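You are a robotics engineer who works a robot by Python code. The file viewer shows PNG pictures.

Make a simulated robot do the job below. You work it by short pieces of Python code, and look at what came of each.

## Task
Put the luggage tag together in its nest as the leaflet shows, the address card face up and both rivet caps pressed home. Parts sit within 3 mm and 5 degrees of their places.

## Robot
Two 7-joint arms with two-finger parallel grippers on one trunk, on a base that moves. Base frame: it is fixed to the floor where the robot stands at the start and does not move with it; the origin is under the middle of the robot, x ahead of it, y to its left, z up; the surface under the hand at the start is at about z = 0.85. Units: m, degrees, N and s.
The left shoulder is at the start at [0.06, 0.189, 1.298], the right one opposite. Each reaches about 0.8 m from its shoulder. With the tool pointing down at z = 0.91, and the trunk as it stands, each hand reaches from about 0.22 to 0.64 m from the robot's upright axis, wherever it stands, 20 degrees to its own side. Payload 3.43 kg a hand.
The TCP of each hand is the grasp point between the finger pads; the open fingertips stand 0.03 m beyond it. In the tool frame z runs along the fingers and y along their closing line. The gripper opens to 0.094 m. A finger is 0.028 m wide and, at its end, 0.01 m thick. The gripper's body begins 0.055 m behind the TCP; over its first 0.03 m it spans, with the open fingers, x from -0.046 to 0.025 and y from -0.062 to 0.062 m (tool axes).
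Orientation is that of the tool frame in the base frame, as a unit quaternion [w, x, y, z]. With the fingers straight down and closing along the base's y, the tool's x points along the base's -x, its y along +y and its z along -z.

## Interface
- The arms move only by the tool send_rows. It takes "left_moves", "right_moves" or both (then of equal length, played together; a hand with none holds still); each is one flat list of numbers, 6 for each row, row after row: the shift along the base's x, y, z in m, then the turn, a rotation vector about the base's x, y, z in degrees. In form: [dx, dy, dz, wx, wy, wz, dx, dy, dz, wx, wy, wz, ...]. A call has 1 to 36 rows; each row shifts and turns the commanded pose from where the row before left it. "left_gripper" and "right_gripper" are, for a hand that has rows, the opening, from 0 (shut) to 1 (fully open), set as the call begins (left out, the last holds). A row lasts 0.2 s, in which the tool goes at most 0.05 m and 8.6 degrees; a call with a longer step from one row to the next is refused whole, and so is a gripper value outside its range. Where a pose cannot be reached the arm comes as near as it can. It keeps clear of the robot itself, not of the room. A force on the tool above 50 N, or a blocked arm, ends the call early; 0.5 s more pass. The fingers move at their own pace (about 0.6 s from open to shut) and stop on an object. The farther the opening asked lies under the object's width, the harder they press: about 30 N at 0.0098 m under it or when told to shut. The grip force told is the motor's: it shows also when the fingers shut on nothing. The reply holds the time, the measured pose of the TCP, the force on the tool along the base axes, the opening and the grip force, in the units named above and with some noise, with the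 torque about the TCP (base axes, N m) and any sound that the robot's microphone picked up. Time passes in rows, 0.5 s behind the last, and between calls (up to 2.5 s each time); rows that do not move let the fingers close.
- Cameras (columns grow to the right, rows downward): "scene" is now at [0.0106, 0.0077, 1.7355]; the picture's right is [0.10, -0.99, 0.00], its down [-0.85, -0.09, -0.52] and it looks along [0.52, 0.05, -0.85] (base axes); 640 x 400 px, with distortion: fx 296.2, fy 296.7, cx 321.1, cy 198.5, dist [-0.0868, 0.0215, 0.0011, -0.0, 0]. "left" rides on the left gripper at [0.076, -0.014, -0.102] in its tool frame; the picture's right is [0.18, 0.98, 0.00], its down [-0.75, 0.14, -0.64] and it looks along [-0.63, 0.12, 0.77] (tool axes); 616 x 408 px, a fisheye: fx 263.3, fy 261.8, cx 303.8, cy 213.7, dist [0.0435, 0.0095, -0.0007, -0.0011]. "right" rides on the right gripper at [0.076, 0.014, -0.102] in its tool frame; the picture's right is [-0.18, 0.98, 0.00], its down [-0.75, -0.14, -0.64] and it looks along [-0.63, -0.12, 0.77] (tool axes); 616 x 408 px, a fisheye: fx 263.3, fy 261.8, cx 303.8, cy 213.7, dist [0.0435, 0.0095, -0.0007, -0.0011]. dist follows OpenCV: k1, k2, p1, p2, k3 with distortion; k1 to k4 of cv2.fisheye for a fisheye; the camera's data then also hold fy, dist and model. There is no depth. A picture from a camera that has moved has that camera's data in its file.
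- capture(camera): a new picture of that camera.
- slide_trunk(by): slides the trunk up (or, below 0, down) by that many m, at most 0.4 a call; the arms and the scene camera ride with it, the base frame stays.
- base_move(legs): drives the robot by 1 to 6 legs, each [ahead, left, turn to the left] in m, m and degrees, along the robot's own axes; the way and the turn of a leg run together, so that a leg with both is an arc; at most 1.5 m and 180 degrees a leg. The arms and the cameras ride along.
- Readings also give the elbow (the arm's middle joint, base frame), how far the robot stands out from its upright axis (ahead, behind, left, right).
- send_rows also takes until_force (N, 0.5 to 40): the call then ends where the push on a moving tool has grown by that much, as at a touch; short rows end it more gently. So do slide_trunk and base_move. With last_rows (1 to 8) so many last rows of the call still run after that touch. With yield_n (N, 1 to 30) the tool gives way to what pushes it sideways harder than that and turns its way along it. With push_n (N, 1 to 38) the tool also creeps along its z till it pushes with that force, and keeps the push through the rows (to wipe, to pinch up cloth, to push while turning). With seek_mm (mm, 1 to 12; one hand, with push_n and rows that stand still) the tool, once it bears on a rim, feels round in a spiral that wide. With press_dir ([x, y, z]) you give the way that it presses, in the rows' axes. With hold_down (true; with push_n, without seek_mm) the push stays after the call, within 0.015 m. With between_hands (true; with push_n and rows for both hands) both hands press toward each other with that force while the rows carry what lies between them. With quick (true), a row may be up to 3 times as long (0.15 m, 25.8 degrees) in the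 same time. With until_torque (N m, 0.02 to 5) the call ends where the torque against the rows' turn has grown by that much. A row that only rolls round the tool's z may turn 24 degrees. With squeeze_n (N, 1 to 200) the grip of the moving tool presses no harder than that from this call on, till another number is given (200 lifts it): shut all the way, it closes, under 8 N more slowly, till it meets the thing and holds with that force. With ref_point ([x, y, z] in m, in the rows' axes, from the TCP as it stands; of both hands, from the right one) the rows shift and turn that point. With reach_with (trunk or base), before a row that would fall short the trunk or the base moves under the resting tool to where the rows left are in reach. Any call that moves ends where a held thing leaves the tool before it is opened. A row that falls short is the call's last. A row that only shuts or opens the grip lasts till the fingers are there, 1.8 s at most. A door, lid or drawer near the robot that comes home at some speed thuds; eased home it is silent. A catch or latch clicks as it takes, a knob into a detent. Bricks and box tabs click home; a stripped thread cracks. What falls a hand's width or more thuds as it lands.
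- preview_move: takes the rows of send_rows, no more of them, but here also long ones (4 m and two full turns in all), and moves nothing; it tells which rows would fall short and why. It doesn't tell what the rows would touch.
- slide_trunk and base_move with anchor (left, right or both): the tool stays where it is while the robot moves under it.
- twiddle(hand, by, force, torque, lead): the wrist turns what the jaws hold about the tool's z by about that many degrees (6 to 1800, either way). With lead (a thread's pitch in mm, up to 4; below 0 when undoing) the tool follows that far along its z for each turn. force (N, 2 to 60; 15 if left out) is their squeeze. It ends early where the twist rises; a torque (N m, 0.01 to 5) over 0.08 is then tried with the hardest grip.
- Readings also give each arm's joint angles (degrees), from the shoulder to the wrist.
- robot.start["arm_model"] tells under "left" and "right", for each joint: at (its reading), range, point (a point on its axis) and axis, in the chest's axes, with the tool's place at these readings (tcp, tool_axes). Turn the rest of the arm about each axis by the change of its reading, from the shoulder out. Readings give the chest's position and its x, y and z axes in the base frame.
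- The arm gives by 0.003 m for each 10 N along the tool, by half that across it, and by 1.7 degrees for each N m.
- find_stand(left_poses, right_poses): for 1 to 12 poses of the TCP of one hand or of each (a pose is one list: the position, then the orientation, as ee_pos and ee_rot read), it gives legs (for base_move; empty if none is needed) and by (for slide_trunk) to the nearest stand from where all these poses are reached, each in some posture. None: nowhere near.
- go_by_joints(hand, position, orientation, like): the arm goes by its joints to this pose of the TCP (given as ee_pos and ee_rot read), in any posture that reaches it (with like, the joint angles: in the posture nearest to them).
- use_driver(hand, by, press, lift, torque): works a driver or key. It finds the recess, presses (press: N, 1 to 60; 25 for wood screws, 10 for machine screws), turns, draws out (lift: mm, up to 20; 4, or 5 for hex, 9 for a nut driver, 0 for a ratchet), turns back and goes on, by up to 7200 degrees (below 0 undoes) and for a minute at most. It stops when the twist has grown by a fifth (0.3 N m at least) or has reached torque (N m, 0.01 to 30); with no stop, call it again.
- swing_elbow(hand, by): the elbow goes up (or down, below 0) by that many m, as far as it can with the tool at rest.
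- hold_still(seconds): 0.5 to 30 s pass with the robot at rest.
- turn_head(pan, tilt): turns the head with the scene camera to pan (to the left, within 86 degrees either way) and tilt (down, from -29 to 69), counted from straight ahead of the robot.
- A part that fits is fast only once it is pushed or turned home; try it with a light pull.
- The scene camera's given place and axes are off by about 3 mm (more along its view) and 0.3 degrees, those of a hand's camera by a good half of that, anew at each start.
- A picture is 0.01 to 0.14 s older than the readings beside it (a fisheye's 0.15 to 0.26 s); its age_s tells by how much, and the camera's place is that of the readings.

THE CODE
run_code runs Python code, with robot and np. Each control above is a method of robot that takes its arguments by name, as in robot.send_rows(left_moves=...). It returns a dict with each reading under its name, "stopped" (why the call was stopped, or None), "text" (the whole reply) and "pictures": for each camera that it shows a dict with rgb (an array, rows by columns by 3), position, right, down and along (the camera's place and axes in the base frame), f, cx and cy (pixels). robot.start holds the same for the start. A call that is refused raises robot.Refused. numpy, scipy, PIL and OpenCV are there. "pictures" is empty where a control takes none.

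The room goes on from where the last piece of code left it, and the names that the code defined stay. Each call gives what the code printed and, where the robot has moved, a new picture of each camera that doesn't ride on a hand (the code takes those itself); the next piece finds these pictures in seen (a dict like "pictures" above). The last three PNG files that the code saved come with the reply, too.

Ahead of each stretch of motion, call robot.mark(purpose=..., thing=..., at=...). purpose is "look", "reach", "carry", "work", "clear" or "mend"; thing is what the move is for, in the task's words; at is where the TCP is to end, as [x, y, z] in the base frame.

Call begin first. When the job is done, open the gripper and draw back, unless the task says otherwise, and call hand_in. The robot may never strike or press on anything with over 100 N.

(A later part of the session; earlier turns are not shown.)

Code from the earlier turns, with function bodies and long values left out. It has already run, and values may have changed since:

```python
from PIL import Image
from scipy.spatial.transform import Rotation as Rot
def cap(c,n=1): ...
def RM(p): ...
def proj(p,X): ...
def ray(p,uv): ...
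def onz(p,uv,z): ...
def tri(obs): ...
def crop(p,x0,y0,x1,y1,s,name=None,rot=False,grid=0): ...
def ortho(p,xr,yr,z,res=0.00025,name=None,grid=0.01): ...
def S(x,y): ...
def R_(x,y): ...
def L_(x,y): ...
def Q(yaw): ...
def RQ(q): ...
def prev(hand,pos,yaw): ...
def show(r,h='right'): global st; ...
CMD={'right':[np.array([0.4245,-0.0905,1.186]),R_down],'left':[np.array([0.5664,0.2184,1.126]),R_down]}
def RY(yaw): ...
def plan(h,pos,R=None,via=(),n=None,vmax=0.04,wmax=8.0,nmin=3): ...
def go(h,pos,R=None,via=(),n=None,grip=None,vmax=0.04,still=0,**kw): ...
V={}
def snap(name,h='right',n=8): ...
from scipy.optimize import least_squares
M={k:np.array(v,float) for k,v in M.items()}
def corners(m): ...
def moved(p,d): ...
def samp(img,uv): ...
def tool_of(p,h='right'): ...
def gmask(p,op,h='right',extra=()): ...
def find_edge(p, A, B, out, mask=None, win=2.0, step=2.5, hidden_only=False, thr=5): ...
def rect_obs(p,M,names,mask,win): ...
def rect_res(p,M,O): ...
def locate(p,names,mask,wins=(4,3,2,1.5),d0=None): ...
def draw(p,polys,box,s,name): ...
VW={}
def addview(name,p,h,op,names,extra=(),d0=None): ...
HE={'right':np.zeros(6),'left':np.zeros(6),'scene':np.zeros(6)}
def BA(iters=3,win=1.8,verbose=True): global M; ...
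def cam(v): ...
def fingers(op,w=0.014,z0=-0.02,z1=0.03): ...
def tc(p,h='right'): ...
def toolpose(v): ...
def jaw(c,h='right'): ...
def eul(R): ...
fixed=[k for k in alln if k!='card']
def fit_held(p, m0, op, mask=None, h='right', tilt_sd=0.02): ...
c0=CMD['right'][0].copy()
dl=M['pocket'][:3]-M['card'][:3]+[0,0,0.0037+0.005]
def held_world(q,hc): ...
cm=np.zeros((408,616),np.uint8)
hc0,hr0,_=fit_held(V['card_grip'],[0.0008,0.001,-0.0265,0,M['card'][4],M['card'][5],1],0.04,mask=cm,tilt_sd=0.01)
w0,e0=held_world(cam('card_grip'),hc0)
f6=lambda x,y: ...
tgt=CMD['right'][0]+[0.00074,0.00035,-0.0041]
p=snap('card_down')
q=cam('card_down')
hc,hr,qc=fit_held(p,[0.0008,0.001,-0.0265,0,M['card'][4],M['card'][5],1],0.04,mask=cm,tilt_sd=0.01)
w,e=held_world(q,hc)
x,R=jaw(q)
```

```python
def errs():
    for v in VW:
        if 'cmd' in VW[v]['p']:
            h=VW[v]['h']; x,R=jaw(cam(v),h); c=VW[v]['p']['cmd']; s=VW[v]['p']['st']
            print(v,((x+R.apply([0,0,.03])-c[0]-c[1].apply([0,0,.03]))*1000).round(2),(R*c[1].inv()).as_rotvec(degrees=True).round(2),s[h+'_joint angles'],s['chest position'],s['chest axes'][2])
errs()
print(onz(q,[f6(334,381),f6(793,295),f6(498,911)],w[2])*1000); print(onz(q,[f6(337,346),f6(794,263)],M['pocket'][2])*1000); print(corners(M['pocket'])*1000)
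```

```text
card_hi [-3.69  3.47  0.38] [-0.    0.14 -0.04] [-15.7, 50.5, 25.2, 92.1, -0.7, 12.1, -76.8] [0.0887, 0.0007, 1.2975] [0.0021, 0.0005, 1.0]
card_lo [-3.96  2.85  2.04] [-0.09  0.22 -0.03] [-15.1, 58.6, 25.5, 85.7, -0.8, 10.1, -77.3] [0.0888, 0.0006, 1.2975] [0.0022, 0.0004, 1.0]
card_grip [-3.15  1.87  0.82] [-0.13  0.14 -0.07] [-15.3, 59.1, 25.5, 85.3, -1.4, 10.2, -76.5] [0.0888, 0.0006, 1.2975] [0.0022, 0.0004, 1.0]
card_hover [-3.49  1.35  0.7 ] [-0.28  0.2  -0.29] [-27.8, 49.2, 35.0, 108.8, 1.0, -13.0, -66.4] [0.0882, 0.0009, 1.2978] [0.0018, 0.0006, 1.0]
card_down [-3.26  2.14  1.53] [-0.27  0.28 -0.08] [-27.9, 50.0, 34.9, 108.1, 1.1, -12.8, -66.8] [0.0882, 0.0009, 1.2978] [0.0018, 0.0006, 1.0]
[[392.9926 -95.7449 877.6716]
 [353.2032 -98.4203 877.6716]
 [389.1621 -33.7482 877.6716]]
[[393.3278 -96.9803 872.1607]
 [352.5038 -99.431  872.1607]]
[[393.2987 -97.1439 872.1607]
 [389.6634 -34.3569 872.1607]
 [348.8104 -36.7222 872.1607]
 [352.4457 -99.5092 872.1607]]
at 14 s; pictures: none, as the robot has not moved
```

```python
tgt=CMD['right'][0]+[-0.0002,-0.0005,-0.0007]
robot.mark(purpose='carry',thing='address card',at=list(tgt))
r=go('right',tgt,RY(93.55),n=1,still=2)
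def card_check(name):
    p=snap(name)
    q=addview(name,p,'right',0.04,fixed,extra=[((-0.0305,0.028),(-0.021,0.02),(0.0255,0.026))],d0=HE['right'].copy())
    BA(iters=1,verbose=False); q=cam(name)
    hc,hr,qc=fit_held(p,[0.0008,0.001,-0.0265,0,M['card'][4],M['card'][5],1],0.04,mask=cm,tilt_sd=0.01)
    w,e=held_world(q,hc); print('card-pocket',(w-M['pocket'][:3])*1000,e,e[0]-90+hr[2]-M['pocket'][3])
    x,R=jaw(q); print('tip',x+R.apply([0,0,0.03]),M['pocket'])
    crop(p,200,70,410,250,6,'b.png')
card_check('card_down2')
```

```text
t 14.7 stopped None
right pos [0.3732, -0.0703, 0.9012] yaw,ry,rx [93.73  0.15 -0.33] F [0.0, 0.2, -0.7] T [0.02, 0.03, -0.01] open 0.0396 gf 5.7
   left_mean force [0.22, -0.28, -0.14]
   right_mean force [-0.13, 0.2, -0.52]
   right joints allow a turn about the tool's z of [230.0, -100.0]
card_down2 cam [ 0.3635 -0.1471  1.0042] in tool(cmd) [ 0.0761  0.0151 -0.1032] in tool(meas) [ 0.0766  0.015  -0.1025]
card_down2 [ 1.6   2.5   1.34 -2.63 -0.8  -1.38] rms 0.092 16
held [  0.54   1.32 -25.64] [ 0.12 -0.93 -0.06] 0.07
card-pocket [ 0.2223 -0.0834  4.5187] [93.6326  0.2901 -0.3187] 0.23813370720276428
tip [ 0.3708 -0.0685  0.8723] [ 0.3711 -0.067   0.8721  3.3358  0.0629  0.0409 -1.    ]
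at 15 s; pictures: scene, b.png
```

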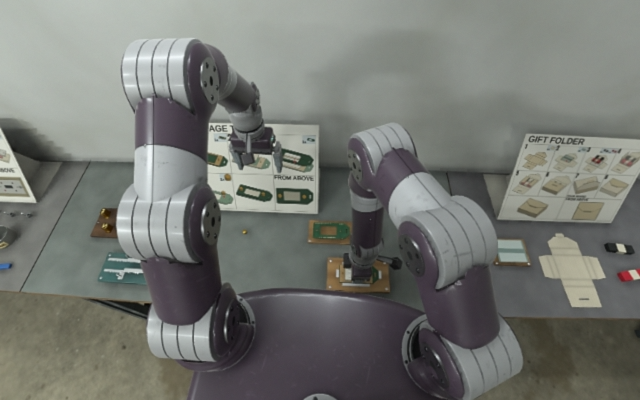

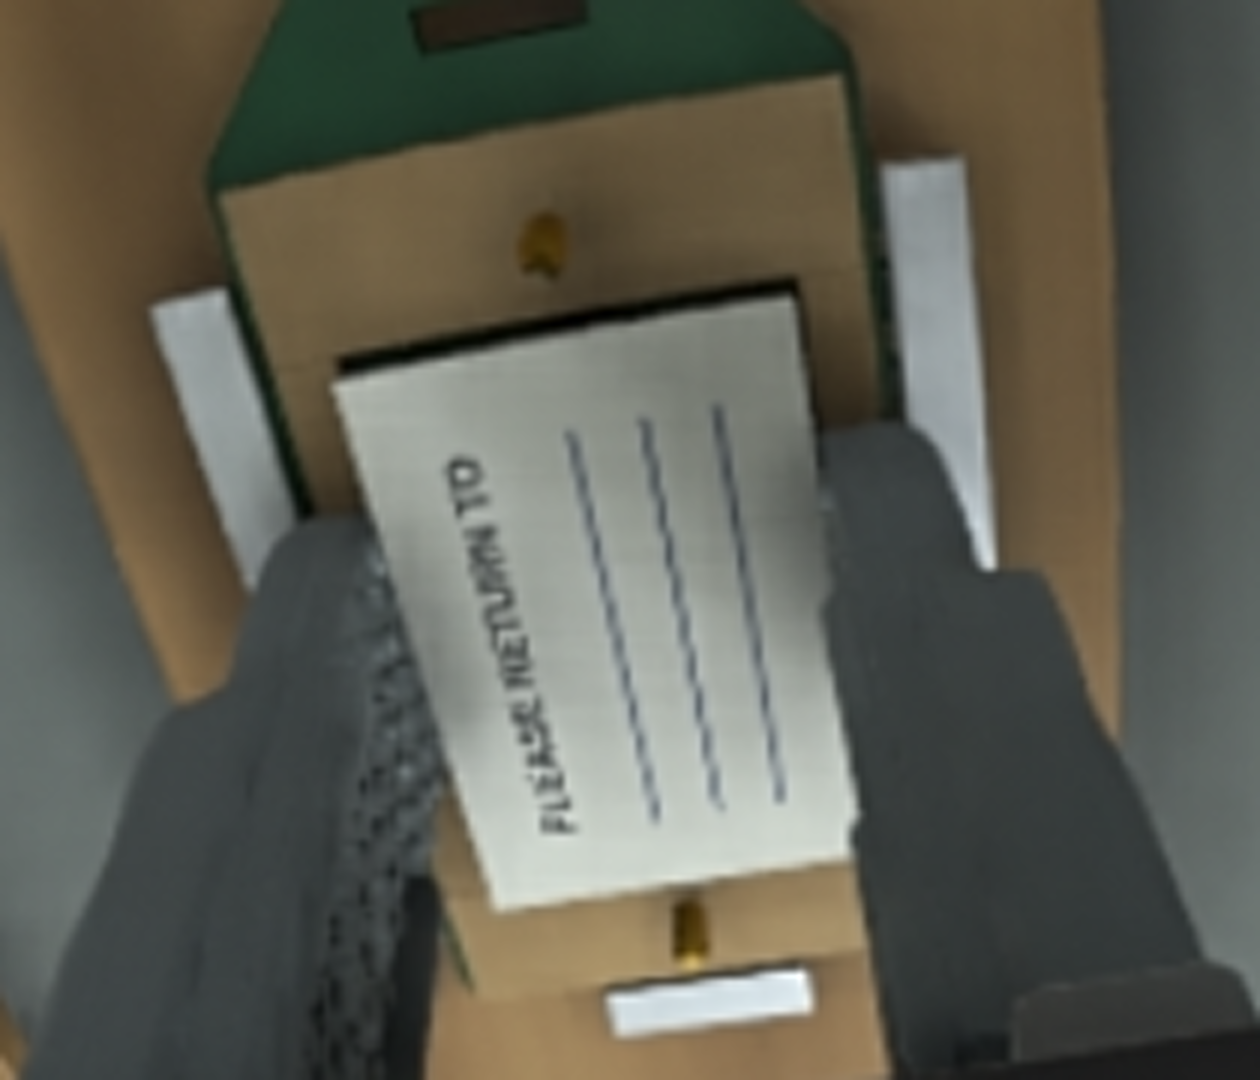

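```python
tgt=CMD['right'][0]+[-0.0001,0,0]
robot.mark(purpose='clear',thing='address card',at=list(tgt))
r=go('right',tgt,n=1,still=1,grip=0.0432/0.094)
p=snap('card_rel')
q=addview('card_rel',p,'right',0.044,[k for k in fixed if k!='pocket'],d0=HE['right'].copy())
crop(p,200,70,410,250,6,'b.png')
draw(q,[corners(M['pocket'])],(200,70,410,250),6,'a.png')
```

```text
t 15.3 stopped None
right pos [0.3732, -0.0698, 0.9016] yaw,ry,rx [93.73  0.15 -0.33] F [-0.2, -0.7, -0.5] T [0.0, 0.04, 0.01] open 0.0438 gf 0.1
   right joints allow a turn about the tool's z of [230.0, -100.0]
card_rel cam [ 0.3635 -0.1463  1.0058] in tool(cmd) [ 0.0753  0.015  -0.1048] in tool(meas) [ 0.0763  0.015  -0.1037]
card_rel [ 1.46  1.21  2.01 -2.57  0.81 -1.81] rms 0.103 15
at 15 s; pictures: scene, b.png, a.png
```

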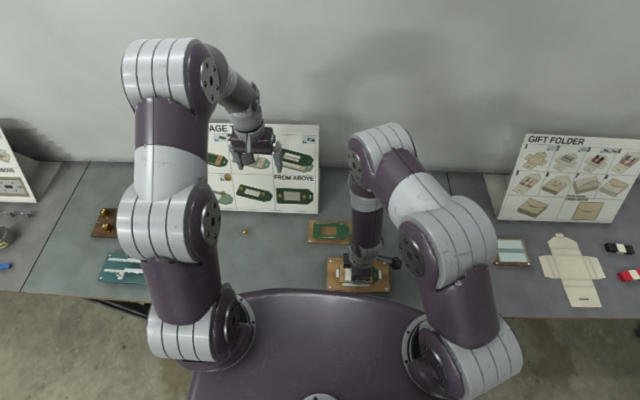

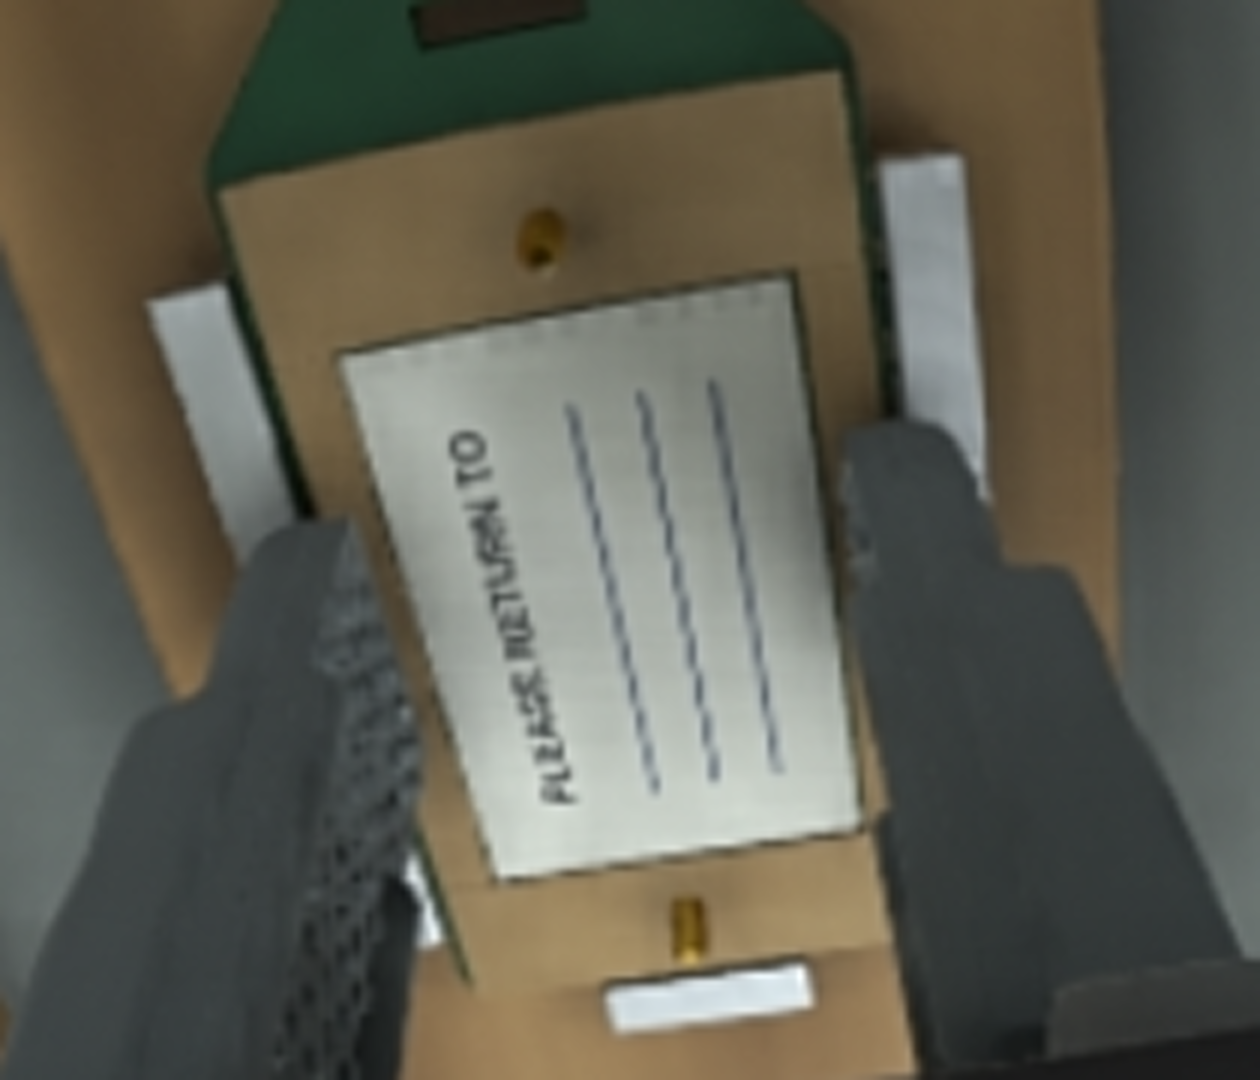

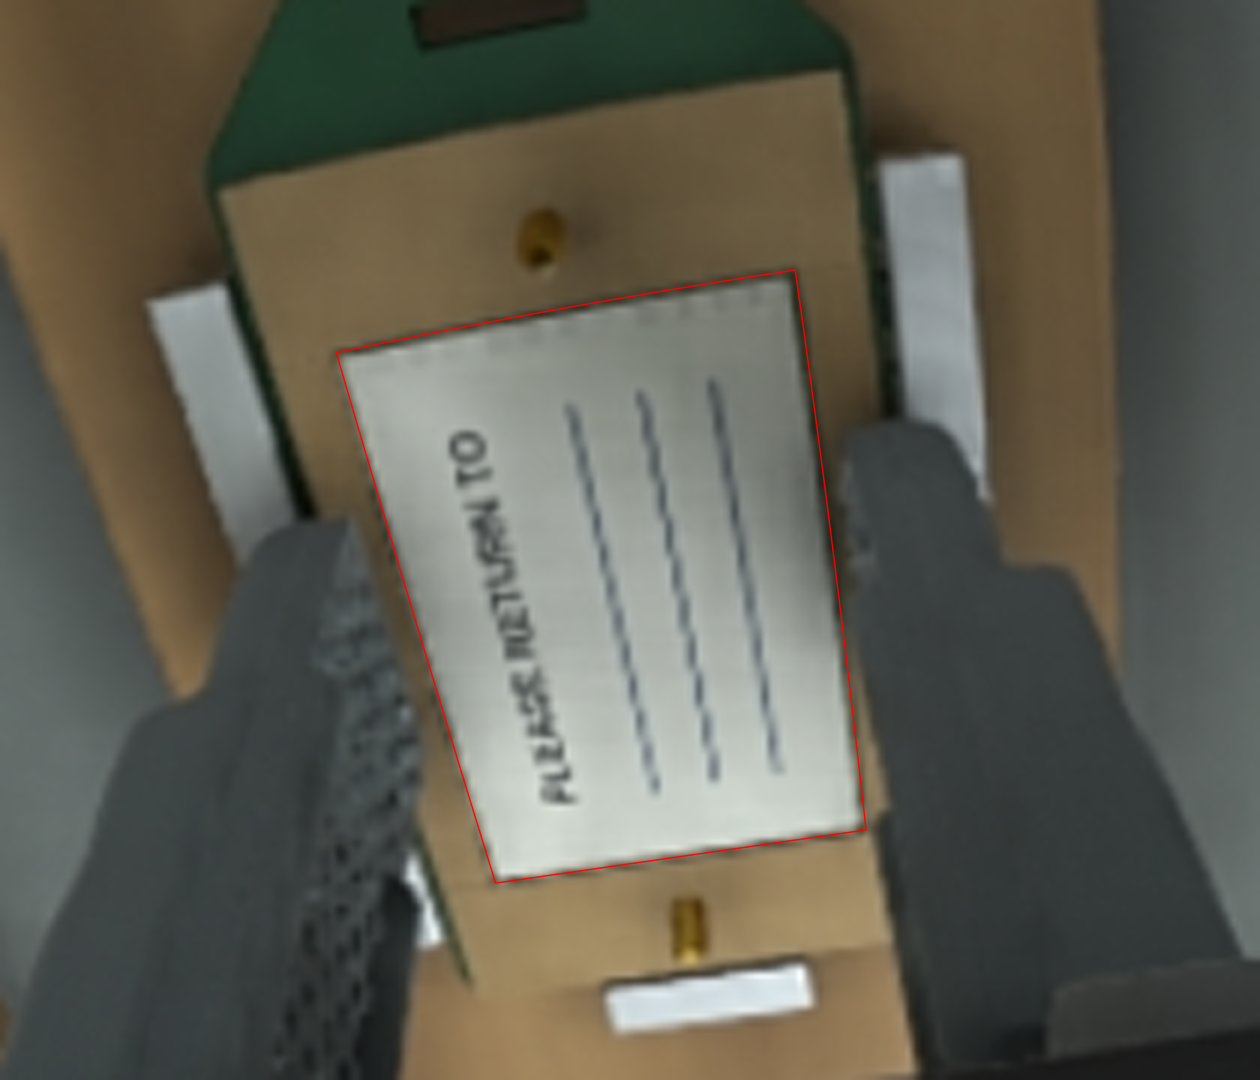

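```python
print(M['win'])
c0=CMD['right'][0].copy()
OFF=np.array([-0.0033,0.0021,0.0011])
tip=M['win'][:3]+[-0.0005,-0.001,-0.0015]
tgt=tip+[0,0,0.03]-OFF
via=[c0+[0,0,0.04],c0+[0,0,0.05],tgt+[0,0,0.05],tgt+[0,0,0.04]]
rows,_,path=plan('right',tgt,RY(93.4),via,n=13); print(path)
robot.mark(purpose='reach',thing='front cover of the luggage tag',at=list(tgt))
r=go('right',tgt,RY(93.4),via=via,n=13,grip=0.074/0.094)
p=snap('cov_lo')
fx2=[k for k in fixed if k!='pocket']
q=addview('cov_lo',p,'right',0.074,fx2,d0=HE['right'].copy())
BA(iters=2); q=cam('cov_lo')
x,R=jaw(q); tip=x+R.apply([0,-0.0005,0.03]); print('tip',tip,eul(R),'tip-win',(tip-M['win'][:3])*1000)
draw(q,[corners(M[k]) for k in fixed],(0,0,616,408),2,'a.png')
crop(p,180,50,430,270,5,'b.png')
```

```text
[ 0.5058  0.0257  0.8696  3.215   0.0519  0.032  -1.    ]
[[ 0.3738 -0.0702  0.901 ]
 [ 0.3738 -0.0702  0.9046]
 [ 0.3743 -0.0698  0.9147]
 [ 0.3797 -0.0661  0.9282]
 [ 0.3937 -0.0565  0.9372]
 [ 0.4117 -0.0441  0.9414]
 [ 0.4315 -0.0305  0.9428]
 [ 0.4518 -0.0165  0.9422]
 [ 0.4715 -0.003   0.9395]
 [ 0.4893  0.0093  0.9341]
 [ 0.5029  0.0187  0.9243]
 [ 0.5081  0.0222  0.9106]
 [ 0.5086  0.0226  0.9006]
 [ 0.5086  0.0226  0.897 ]]
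t 18.4 stopped None
right pos [0.5077, 0.0234, 0.8972] yaw,ry,rx [93.16  0.08 -0.08] F [0.7, 0.2, -0.6] T [0.02, -0.03, 0.01] open 0.0739 gf 0.0
   right joints allow a turn about the tool's z of [230.0, -110.0]
cov_lo cam [ 0.4973 -0.0521  0.9997] in tool(cmd) [ 0.0739  0.0157 -0.1027] in tool(meas) [ 0.075   0.0147 -0.1024]
cov_lo [ 1.06  1.24  0.94 -5.39 -0.49 -3.57] rms 0.183 16
card [512.18 -86.79 867.86   3.27  61.98  39.94] [0.65 0.67 1.12 0.14 0.21 0.14]
tray [508.56 -28.94 859.71   3.4  239.14  79.26] [0.65 0.7  1.15 0.11 0.56 0.22]
win [505.55  25.84 869.53   3.42  51.97  32.01] [0.66 0.7  1.12 0.19 0.33 0.18]
board [371.37 -77.33 866.99   3.41 178.48  99.13] [0.63 0.65 1.11 0.11 0.41 0.24]
pocket [370.85 -67.05 872.04   3.37  62.75  40.86] [0.63 0.65 1.11 0.15 0.26 0.19]
wfar [403.08 -65.02 871.61   3.41  79.78   7.21] [0.61 0.64 1.1  0.11 0.21 0.08]
wnear [338.55 -68.71 871.59   3.41  79.88   7.01] [0.64 0.66 1.1  0.11 0.23 0.08]
wR [ 375.06 -139.05  871.6     3.41    7.12   23.65] [0.65 0.66 1.1  0.11 0.06 0.08]
wL [367.66 -12.69 871.6    3.41   7.13  23.8 ] [0.64 0.66 1.1  0.11 0.13 0.22]
HE right [ 1.69  1.19  1.28 -1.01 -0.3  -1.77]
HE left [ 1.9   0.21 -1.42 -0.51 -1.8  -0.6 ]
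HE scene [ 1.98  2.03  2.71 -0.37  0.5   1.15]
r0 [ 0.04  0.11 -1.35 -1.57 -0.22 -0.05] 0.153
r1 [0.08 0.51 1.4  1.21 0.6  1.61] 0.129
l0 [ 1.41 -0.16 -3.02  0.13 -1.24  0.49] 0.11
l1 [ 0.21  0.12  0.04 -0.36  0.41 -0.78] 0.092
s1 [ 0.2   0.21  0.26 -0.05  0.07  0.16] 0.29
card_hi [ 0.5  -0.82  1.1   1.11 -0.28 -0.51] 0.086
card_lo [-0.51  1.38 -0.67  0.84 -1.86 -1.3 ] 0.079
card_grip [-1.18 -0.5  -0.59  1.81  0.35 -0.45] 0.069
card_hover [ 0.5  -0.62  0.6  -0.75  0.58 -2.36] 0.113
card_down [ 1.76  0.36 -0.58 -0.66  0.41  0.76] 0.103
card_down2 [ 0.09  1.03 -0.02 -0.37 -0.62  1.19] 0.112
card_rel [ 0.02 -0.26  0.7  -0.09  1.08  0.77] 0.135
cov_lo [-0.33 -0.21 -0.55 -2.12 -0.37 -0.73] 0.127
bias [0.1972 0.0116]
tip [0.5061 0.0255 0.8675] [93.1673  0.1404 -0.2149] tip-win [ 0.5136 -0.3663 -2.0667]
at 18 s; pictures: scene, a.png, b.png
```

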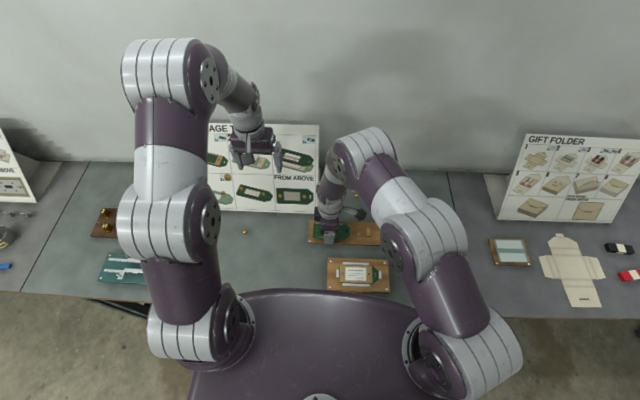

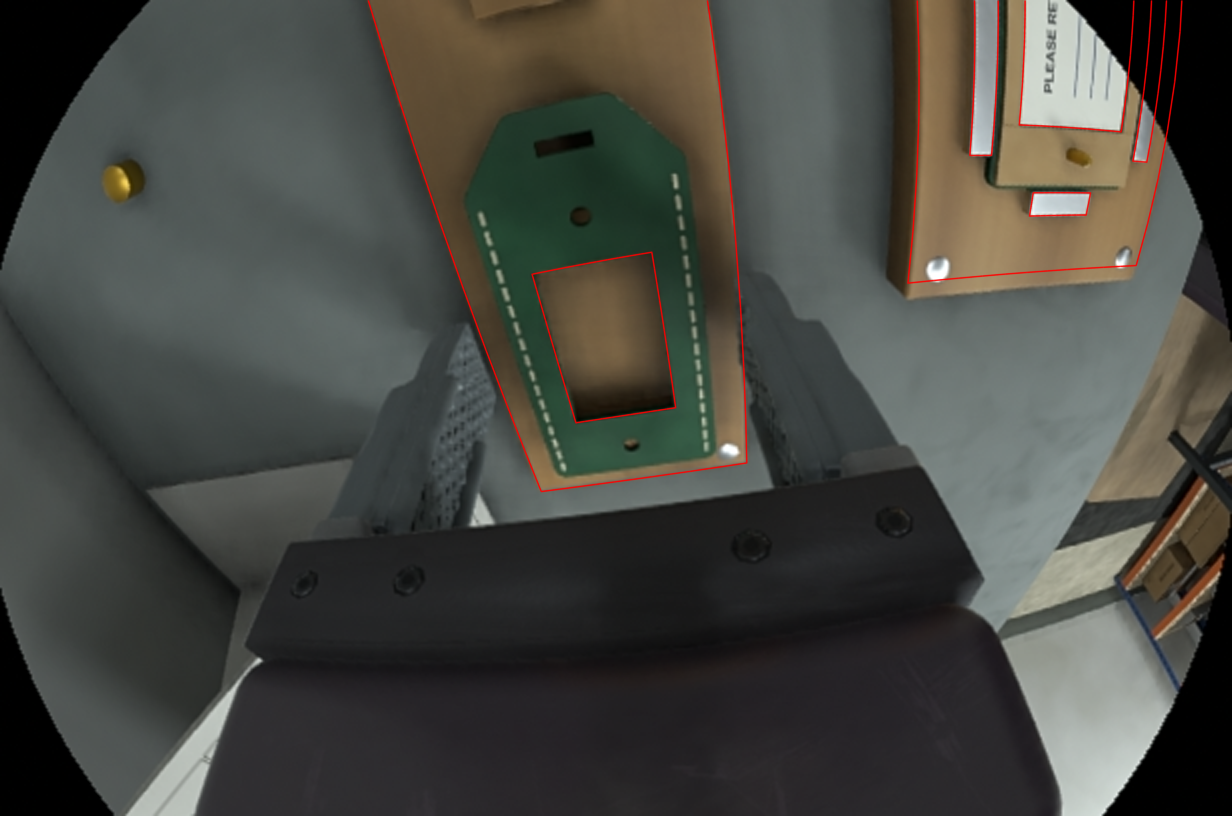

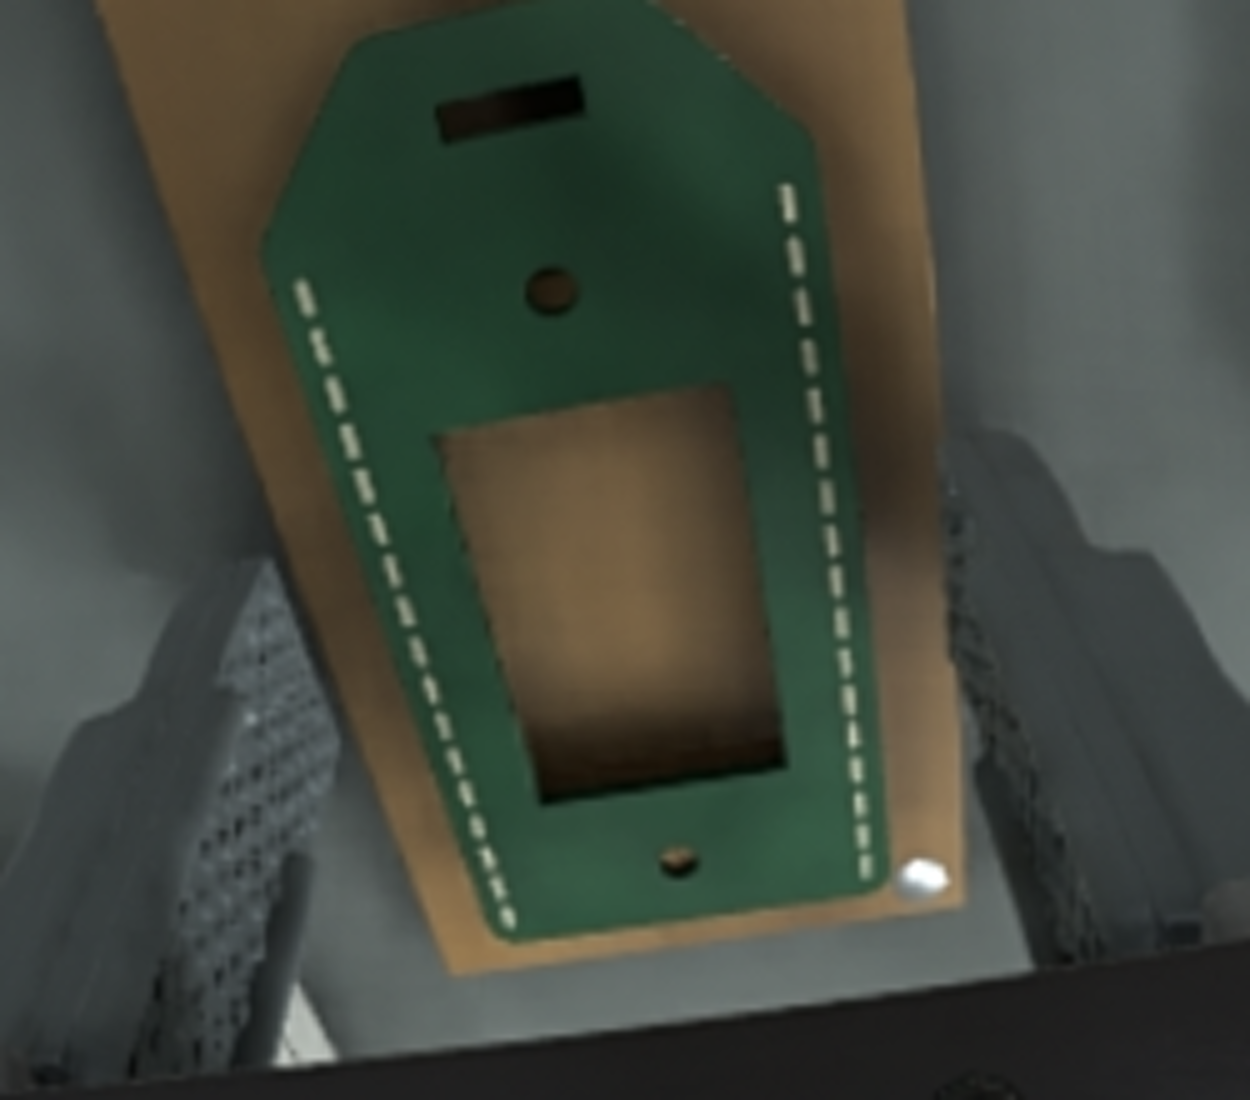

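```python
print(onz(q,[[475,148],[510,145.7],[550,141.5]],M['board'][2])*1000, corners(M['board'])*1000)
M['board'][1]+=0.0022; M['board'][4]+=0.0044
BA(iters=3)
q=cam('cov_lo')
x,R=jaw(q); tip=x+R.apply([0,-0.0005,0.03]); print('tip',tip,eul(R),'tip-win',(tip-M['win'][:3])*1000)
def loc(X,k):
    a=np.radians(M[k][3] if k!='pocket' else M['board'][3]); Rm=np.array([[np.cos(a),np.sin(a),0],[-np.sin(a),np.cos(a),0],[0,0,1]]); return ((np.asarray(X)-M[k][:3])@Rm.T*1000).round(2)
f5=lambda x,y:[180+(x+.5)/5-.5,50+(y+.5)/5-.5]
print('holes',loc(onz(q,[f5(552,291),f5(678,863),f5(525,293),f5(579,289),f5(659,864),f5(698,862),f5(383,600),f5(864,600)],M['win'][2]),'win'))
f7=lambda x,y:np.array([420+(x+.5)/7-.5,40+(y+.5)/7-.5])
for nm,a,b in [('R base',(449,457),(541,229)),('R tip',(486,481),(540,262)),('L base',(345,1055),(688,908)),('L tip',(375,1093),(691,958))]:
    X,e=tri([(cam('card_hi'),f7(*a)),(cam('card_rel'),np.array(f6(*b)))]); print(nm,loc(X,'pocket'),e)
ims=[]
for v in ('card_hi','card_lo','card_hover','cov_lo'):
    u=proj(cam(v),[0.655,-0.059,0.858]).round().astype(int); ims.append(crop(VW[v]['p'],u[0]-16,u[1]-16,u[0]+16,u[1]+16,10))
i2=[]
for v,X in (('card_hi',[0.373,-0.106,0.876]),('card_lo',[0.373,-0.106,0.876]),('card_lo',[0.3685,-0.028,0.876]),('cov_lo',[0.3685,-0.028,0.876])):
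    u=proj(cam(v),X).round().astype(int); i2.append(crop(VW[v]['p'],u[0]-10,u[1]-10,u[0]+10,u[1]+10,16))
Image.fromarray(np.vstack([np.hstack(ims),np.hstack(i2)])).save('a.png')
```

```text
[[398.9343  20.0425 866.9855]
 [370.7643  19.1919 866.9855]
 [332.9959  16.2966 866.9855]] [[ 426.1619 -163.464   866.9855]
 [ 415.5352   14.7033  866.9855]
 [ 316.5812    8.8013  866.9855]
 [ 327.2079 -169.366   866.9855]]
card [512.44 -87.01 867.51   3.3   62.03  39.98] [0.64 0.66 1.09 0.14 0.21 0.14]
tray [508.81 -29.08 859.39   3.41 239.29  79.28] [0.64 0.68 1.12 0.11 0.53 0.22]
win [505.76  25.7  869.15   3.43  51.99  32.03] [0.65 0.69 1.09 0.19 0.32 0.18]
board [371.46 -74.8  866.59   3.46 184.18  99.11] [0.61 0.64 1.08 0.11 0.39 0.23]
pocket [371.08 -67.33 871.7    3.42  62.87  40.88] [0.61 0.63 1.08 0.14 0.2  0.19]
wfar [403.32 -65.31 871.27   3.46  79.87   7.23] [0.6  0.63 1.07 0.11 0.2  0.08]
wnear [338.83 -69.04 871.25   3.46  79.97   7.03] [0.63 0.65 1.07 0.11 0.22 0.08]
wR [ 375.36 -139.38  871.25    3.46    7.13   23.65] [0.63 0.65 1.07 0.11 0.05 0.08]
wL [367.85 -13.   871.26   3.46   7.14  23.82] [0.63 0.65 1.07 0.11 0.13 0.22]
HE right [ 1.4   0.61  1.37  0.11 -0.45 -1.1 ]
HE left [ 1.88  0.13 -1.24 -0.39 -1.82 -0.31]
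HE scene [ 1.16  0.17  1.46  1.09 -0.35  0.09]
r0 [ 0.18 -0.65 -0.66 -0.03 -0.21  0.57] 0.094
r1 [-0.04  0.44  1.57  1.7  -0.08  1.69] 0.086
l0 [ 1.36 -0.22 -2.85  0.12 -1.13  0.52] 0.111
l1 [ 0.22  0.1   0.06 -0.29  0.31 -0.67] 0.087
s1 [ 0.13  0.02  0.16  0.15 -0.05  0.01] 0.146
card_hi [ 0.56 -0.75  1.06  0.78  0.   -0.55] 0.085
card_lo [-0.47  1.53 -0.71  0.2  -1.55 -1.31] 0.079
card_grip [-1.14 -0.4  -0.63  1.24  0.72 -0.73] 0.069
card_hover [ 0.46 -0.65  0.61 -1.01  0.45 -2.23] 0.117
card_down [ 1.74  0.31 -0.58 -0.73  0.41  0.84] 0.104
card_down2 [ 0.05  1.01 -0.03 -0.55 -0.73  1.16] 0.108
card_rel [-0.01 -0.28  0.71 -0.34  1.07  0.76] 0.137
cov_lo [-0.28 -0.2  -0.7  -1.   -0.38 -0.94] 0.099
bias [ 0.1814 -0.0026]
tip [0.5063 0.0253 0.8673] [93.1934  0.1132 -0.0891] tip-win [ 0.5035 -0.4323 -1.8388]
holes [[ -0.1  -38.91   0.  ]
 [  0.2   39.12   0.  ]
 [  2.6  -39.25   0.  ]
 [ -2.79 -38.58   0.  ]
 [  2.71  38.81   0.  ]
 [ -2.43  39.45   0.  ]
 [ 26.77  -7.28   0.  ]
 [-27.43   3.2    0.  ]]
R base [  0.16 -39.13   1.02] [array([ 0. , -0.1]), array([0. , 0.1])]
R tip [  0.06 -38.64   7.99] [array([-0. ,  0.3]), array([-0. , -0.4])]
L base [ 0.15 38.64  0.73] [array([-0. , -0.2]), array([0. , 0.2])]
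L tip [ 0.11 38.66  8.87] [array([-0. , -0.1]), array([0. , 0.2])]
at 18 s; pictures: a.png
```

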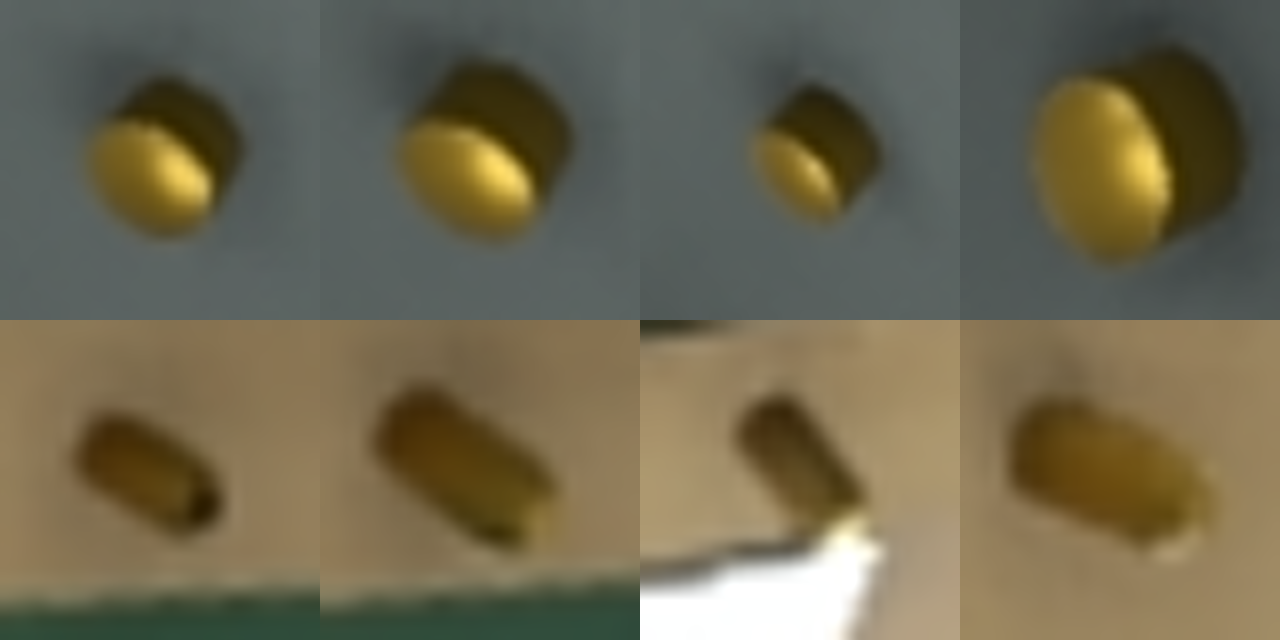

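```python
tgt=CMD['right'][0]+[-0.0005,0,-0.0005]
robot.mark(purpose='reach',thing='front cover of the luggage tag',at=list(tgt))
r=go('right',tgt,RY(93.6),n=1,still=4,grip=0,squeeze_n=11)
p=snap('cov_grip')
fx3=[k for k in fx2 if k!='win']
cov_box=[((-0.052,0.072),(-0.029,0.028),(0.027,0.03))]
q=addview('cov_grip',p,'right',0.055,fx3,extra=cov_box,d0=HE['right'].copy())
x,R=jaw(q); tip=x+R.apply([0,-0.0005,0.03]); print('tip',tip,eul(R),'tip-win',(tip-M['win'][:3])*1000)
crop(p,180,30,430,270,5,'b.png')
ortho(cam('cov_lo'),(0.47,0.545),(-0.05,0.085),M['win'][2],0.0001,'a.png',0.005)
```

```text
t 20.2 stopped None
right pos [0.5077, 0.023, 0.8969] yaw,ry,rx [93.65  0.08  0.08] F [0.2, -0.2, 0.5] T [0.02, -0.02, 0.01] open 0.0556 gf 9.2
   left_mean force [0.19, 0.06, 0.21]
   right_mean force [0.08, -0.1, 0.27]
   right joints allow a turn about the tool's z of [230.0, -110.0]
cov_grip cam [ 0.4968 -0.0541  0.9998] in tool(cmd) [ 0.0758  0.0161 -0.1033] in tool(meas) [ 0.0761  0.0159 -0.103 ]
cov_grip [ 1.21  2.41  3.   -6.62 -0.3   1.3 ] rms 0.083 14
tip [0.5054 0.0259 0.8667] [93.7045  0.0913 -0.2712] tip-win [-0.3577  0.2449 -2.4767]
at 20 s; pictures: scene, b.png, a.png
```

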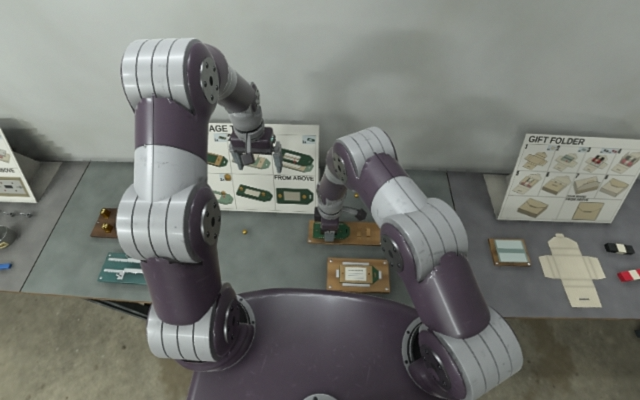

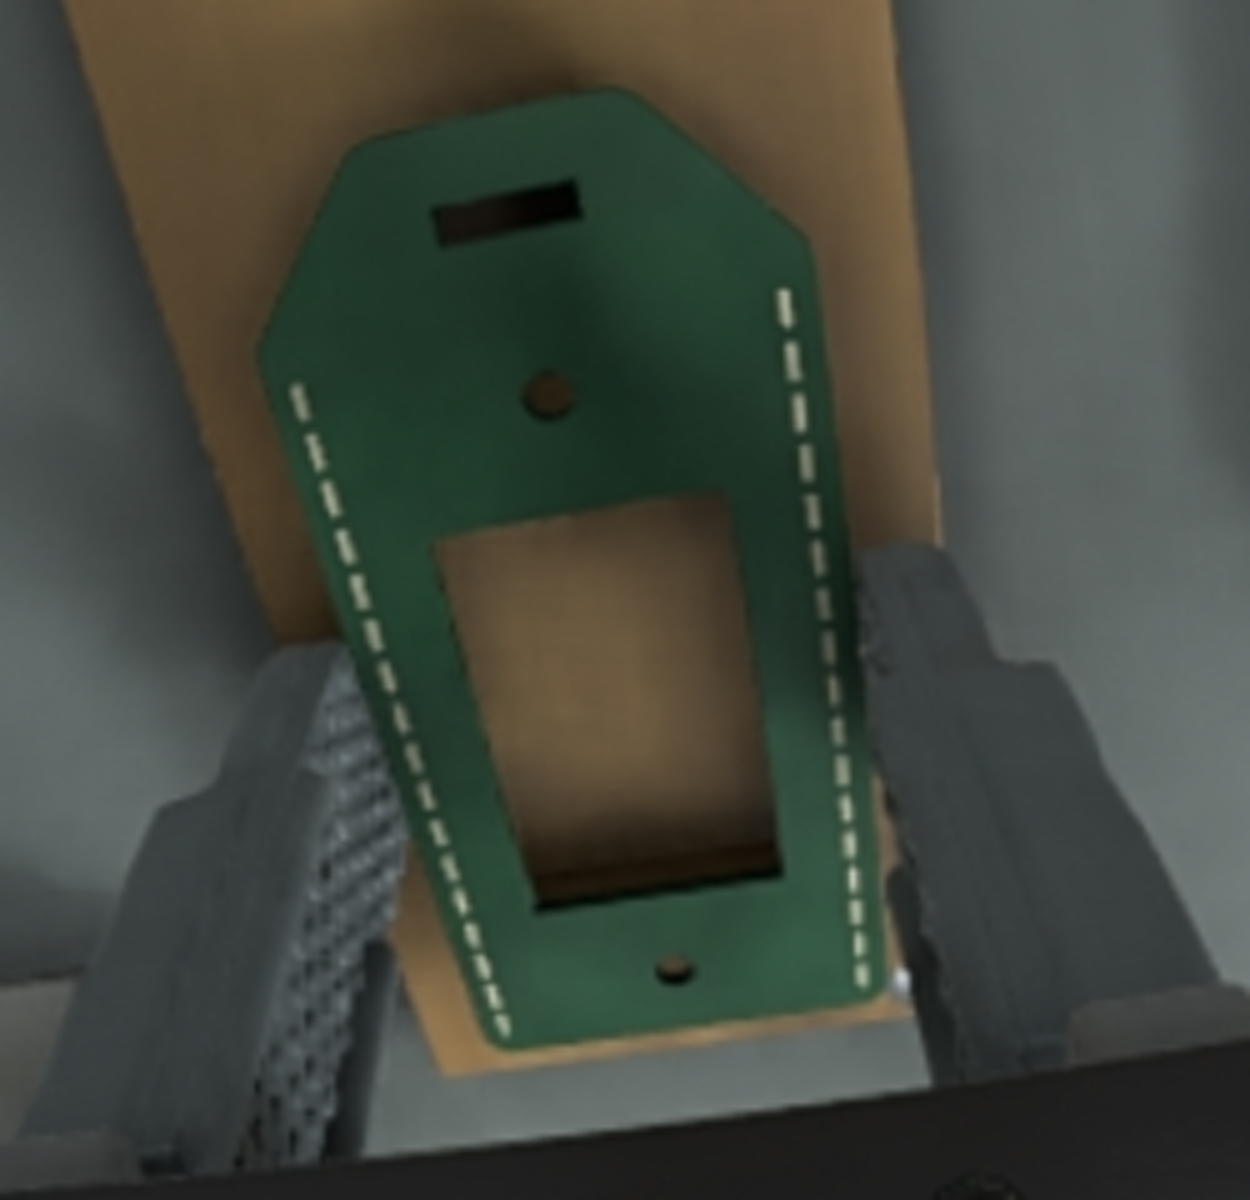

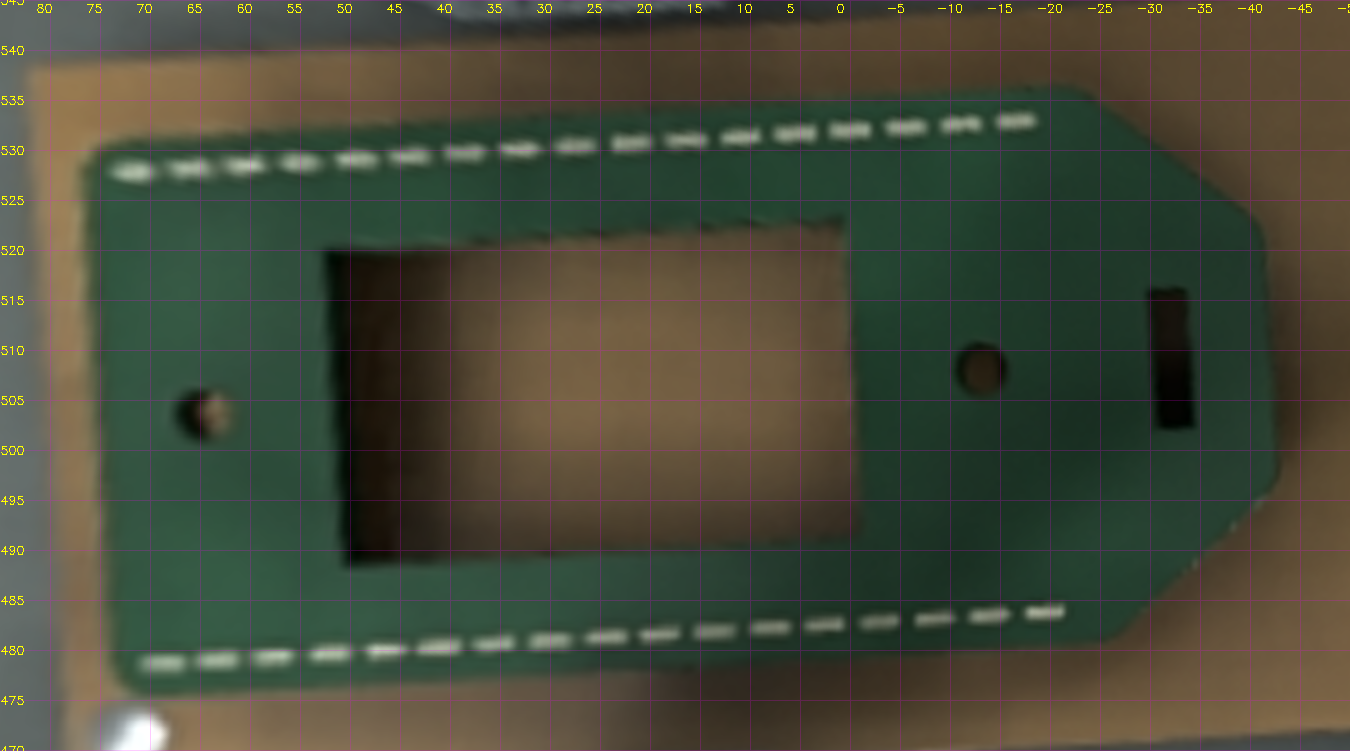

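```python
def dash_cent(p,uv0):
    g=p['rgb'][...,0].astype(float); out=[]
    for u in uv0:
        u=np.array(u,float)
        for it in range(8):
            x0,y0=int(round(u[0]))-7,int(round(u[1]))-7; pa=g[y0:y0+15,x0:x0+15]; yy,xx=np.mgrid[y0:y0+15,x0:x0+15]
            w=np.clip(pa-np.median(pa)-12,0,None)*np.exp(-((xx-u[0])**2/(2*1.6**2)+(yy-u[1])**2/(2*(2.6-1.1*(u[1]-90)/140)**2)))
            u=np.array([(w*xx).sum(),(w*yy).sum()])/w.sum()
        out.append(u)
    return np.array(out)
def w_of(k,L,ang=None):
    a=M[k][3] if ang is None else ang; return M[k][:3]+Rot.from_euler('z',a,degrees=True).apply(L)
L0=np.array([[s*0.0245,y,0] for s in (1,-1) for y in np.linspace(-0.0435,0.0448,17)])
qq=cam('cov_lo'); uv0=dash_cent(qq,proj(qq,w_of('win',L0)))
DL=loc(onz(qq,uv0,M['win'][2]),'win')/1000; print((DL-L0)[:,:2].T*1000)
def cover_pose(q,uvs,x0):
    uv=dash_cent(q,uvs)
    f=lambda x:(proj(q,x[:3]+Rot.from_rotvec(x[3:]).apply(DL))-uv).ravel()
    s=least_squares(f,np.r_[x0,0,0,0.06],loss='cauchy',f_scale=0.15,x_scale=1e-3)
    return s.x[:3],np.degrees(s.x[3:]),np.median(np.abs(s.fun)),uv
cp=cover_pose(cam('cov_grip'),uv0+[-0.8,1.3],M['win'][:3]); print((cp[0]-M['win'][:3])*1000,cp[1:3]); uv1=cp[3]
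c0=CMD['right'][0].copy()
tgt=c0+M['pocket'][:3]-cp[0]+[0,0,0.0155]
via=[c0+[0,0,0.045],tgt+[0,0,0.035]]
robot.mark(purpose='carry',thing='front cover of the luggage tag',at=list(tgt))
r=go('right',tgt,RY(93.6),via=via,n=13,still=2)
def cov_check(name):
    p=snap(name)
    q=addview(name,p,'right',0.056,fx3,extra=[((-0.049,0.067),(-0.028,0.027),(0.0275,0.028))],d0=HE['right'].copy())
    cp=cover_pose(q,uv1,M['pocket'][:3]+[0,0,0.01]); print('cover-pocket',(cp[0]-M['pocket'][:3])*1000,cp[1:3],'nest yaw',M['board'][3])
    for s in (-1,1): print('hole-post',s,(cp[0]+Rot.from_rotvec(cp[1],degrees=True).apply([0.00005+s*0.00015,s*0.039+0.0001,-0.001])-w_of('pocket',[0.00012,s*0.039,0],M['board'][3]))*1000)
    draw(q,[corners(M[k]) for k in fixed if k!='win'],(0,0,616,408),2,'a.png'); crop(p,180,30,430,270,5,'b.png')
    return cp
cp=cov_check('cov_hover')
```

```text
[[ 0.1     0.12    0.11    0.15    0.15    0.12    0.15    0.17    0.22
   0.22    0.21    0.19    0.21    0.25    0.28    0.3     0.3    -0.13
  -0.12   -0.1    -0.07   -0.03   -0.02   -0.05   -0.02    0.02   -0.02
   0.02    0.02    0.03    0.05    0.04    0.07    0.12  ]
 [-0.27   -0.3388 -0.3475 -0.2863 -0.365  -0.4237 -0.4325 -0.2912 -0.28
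  -0.3588 -0.3975 -0.3162 -0.455  -0.2637 -0.2825 -0.4812 -0.37   -0.19
  -0.2188 -0.1875 -0.3363 -0.345  -0.3938 -0.1425 -0.1512 -0.52   -0.2488
  -0.3575 -0.3462 -0.315  -0.4837 -0.2125 -0.2312 -0.55  ]]
[-0.3497  0.9466  0.3717] (array([ 0.4706, -0.1073,  3.7989]), np.float64(0.07498376970947618))
t 23.3 stopped None
right pos [0.3724, -0.0721, 0.9128] yaw,ry,rx [93.65  0.08  0.08] F [-0.3, -0.5, -0.5] T [0.01, 0.01, 0.02] open 0.0556 gf 8.7
   left_mean force [-0.12, 0.55, 0.04]
   right_mean force [0.17, 0.2, -0.09]
   right joints allow a turn about the tool's z of [360.0, -100.0]
cov_hover cam [ 0.3617 -0.1479  1.0166] in tool(cmd) [ 0.0756  0.0169 -0.1024] in tool(meas) [ 0.0748  0.0156 -0.1039]
cov_hover [ 1.1   0.02  0.89  0.88 -1.82 -1.59] rms 0.119 11
cover-pocket [-1.1667 -2.1334 15.2094] (array([ 0.8759, -0.0083,  3.6748]), np.float64(0.07821534047234024)) nest yaw 3.460176409981
hole-post -1 [-1.2472 -2.0184 13.6154]
hole-post 1 [-1.2394 -2.0264 14.8067]
at 23 s; pictures: scene, a.png, b.png
```

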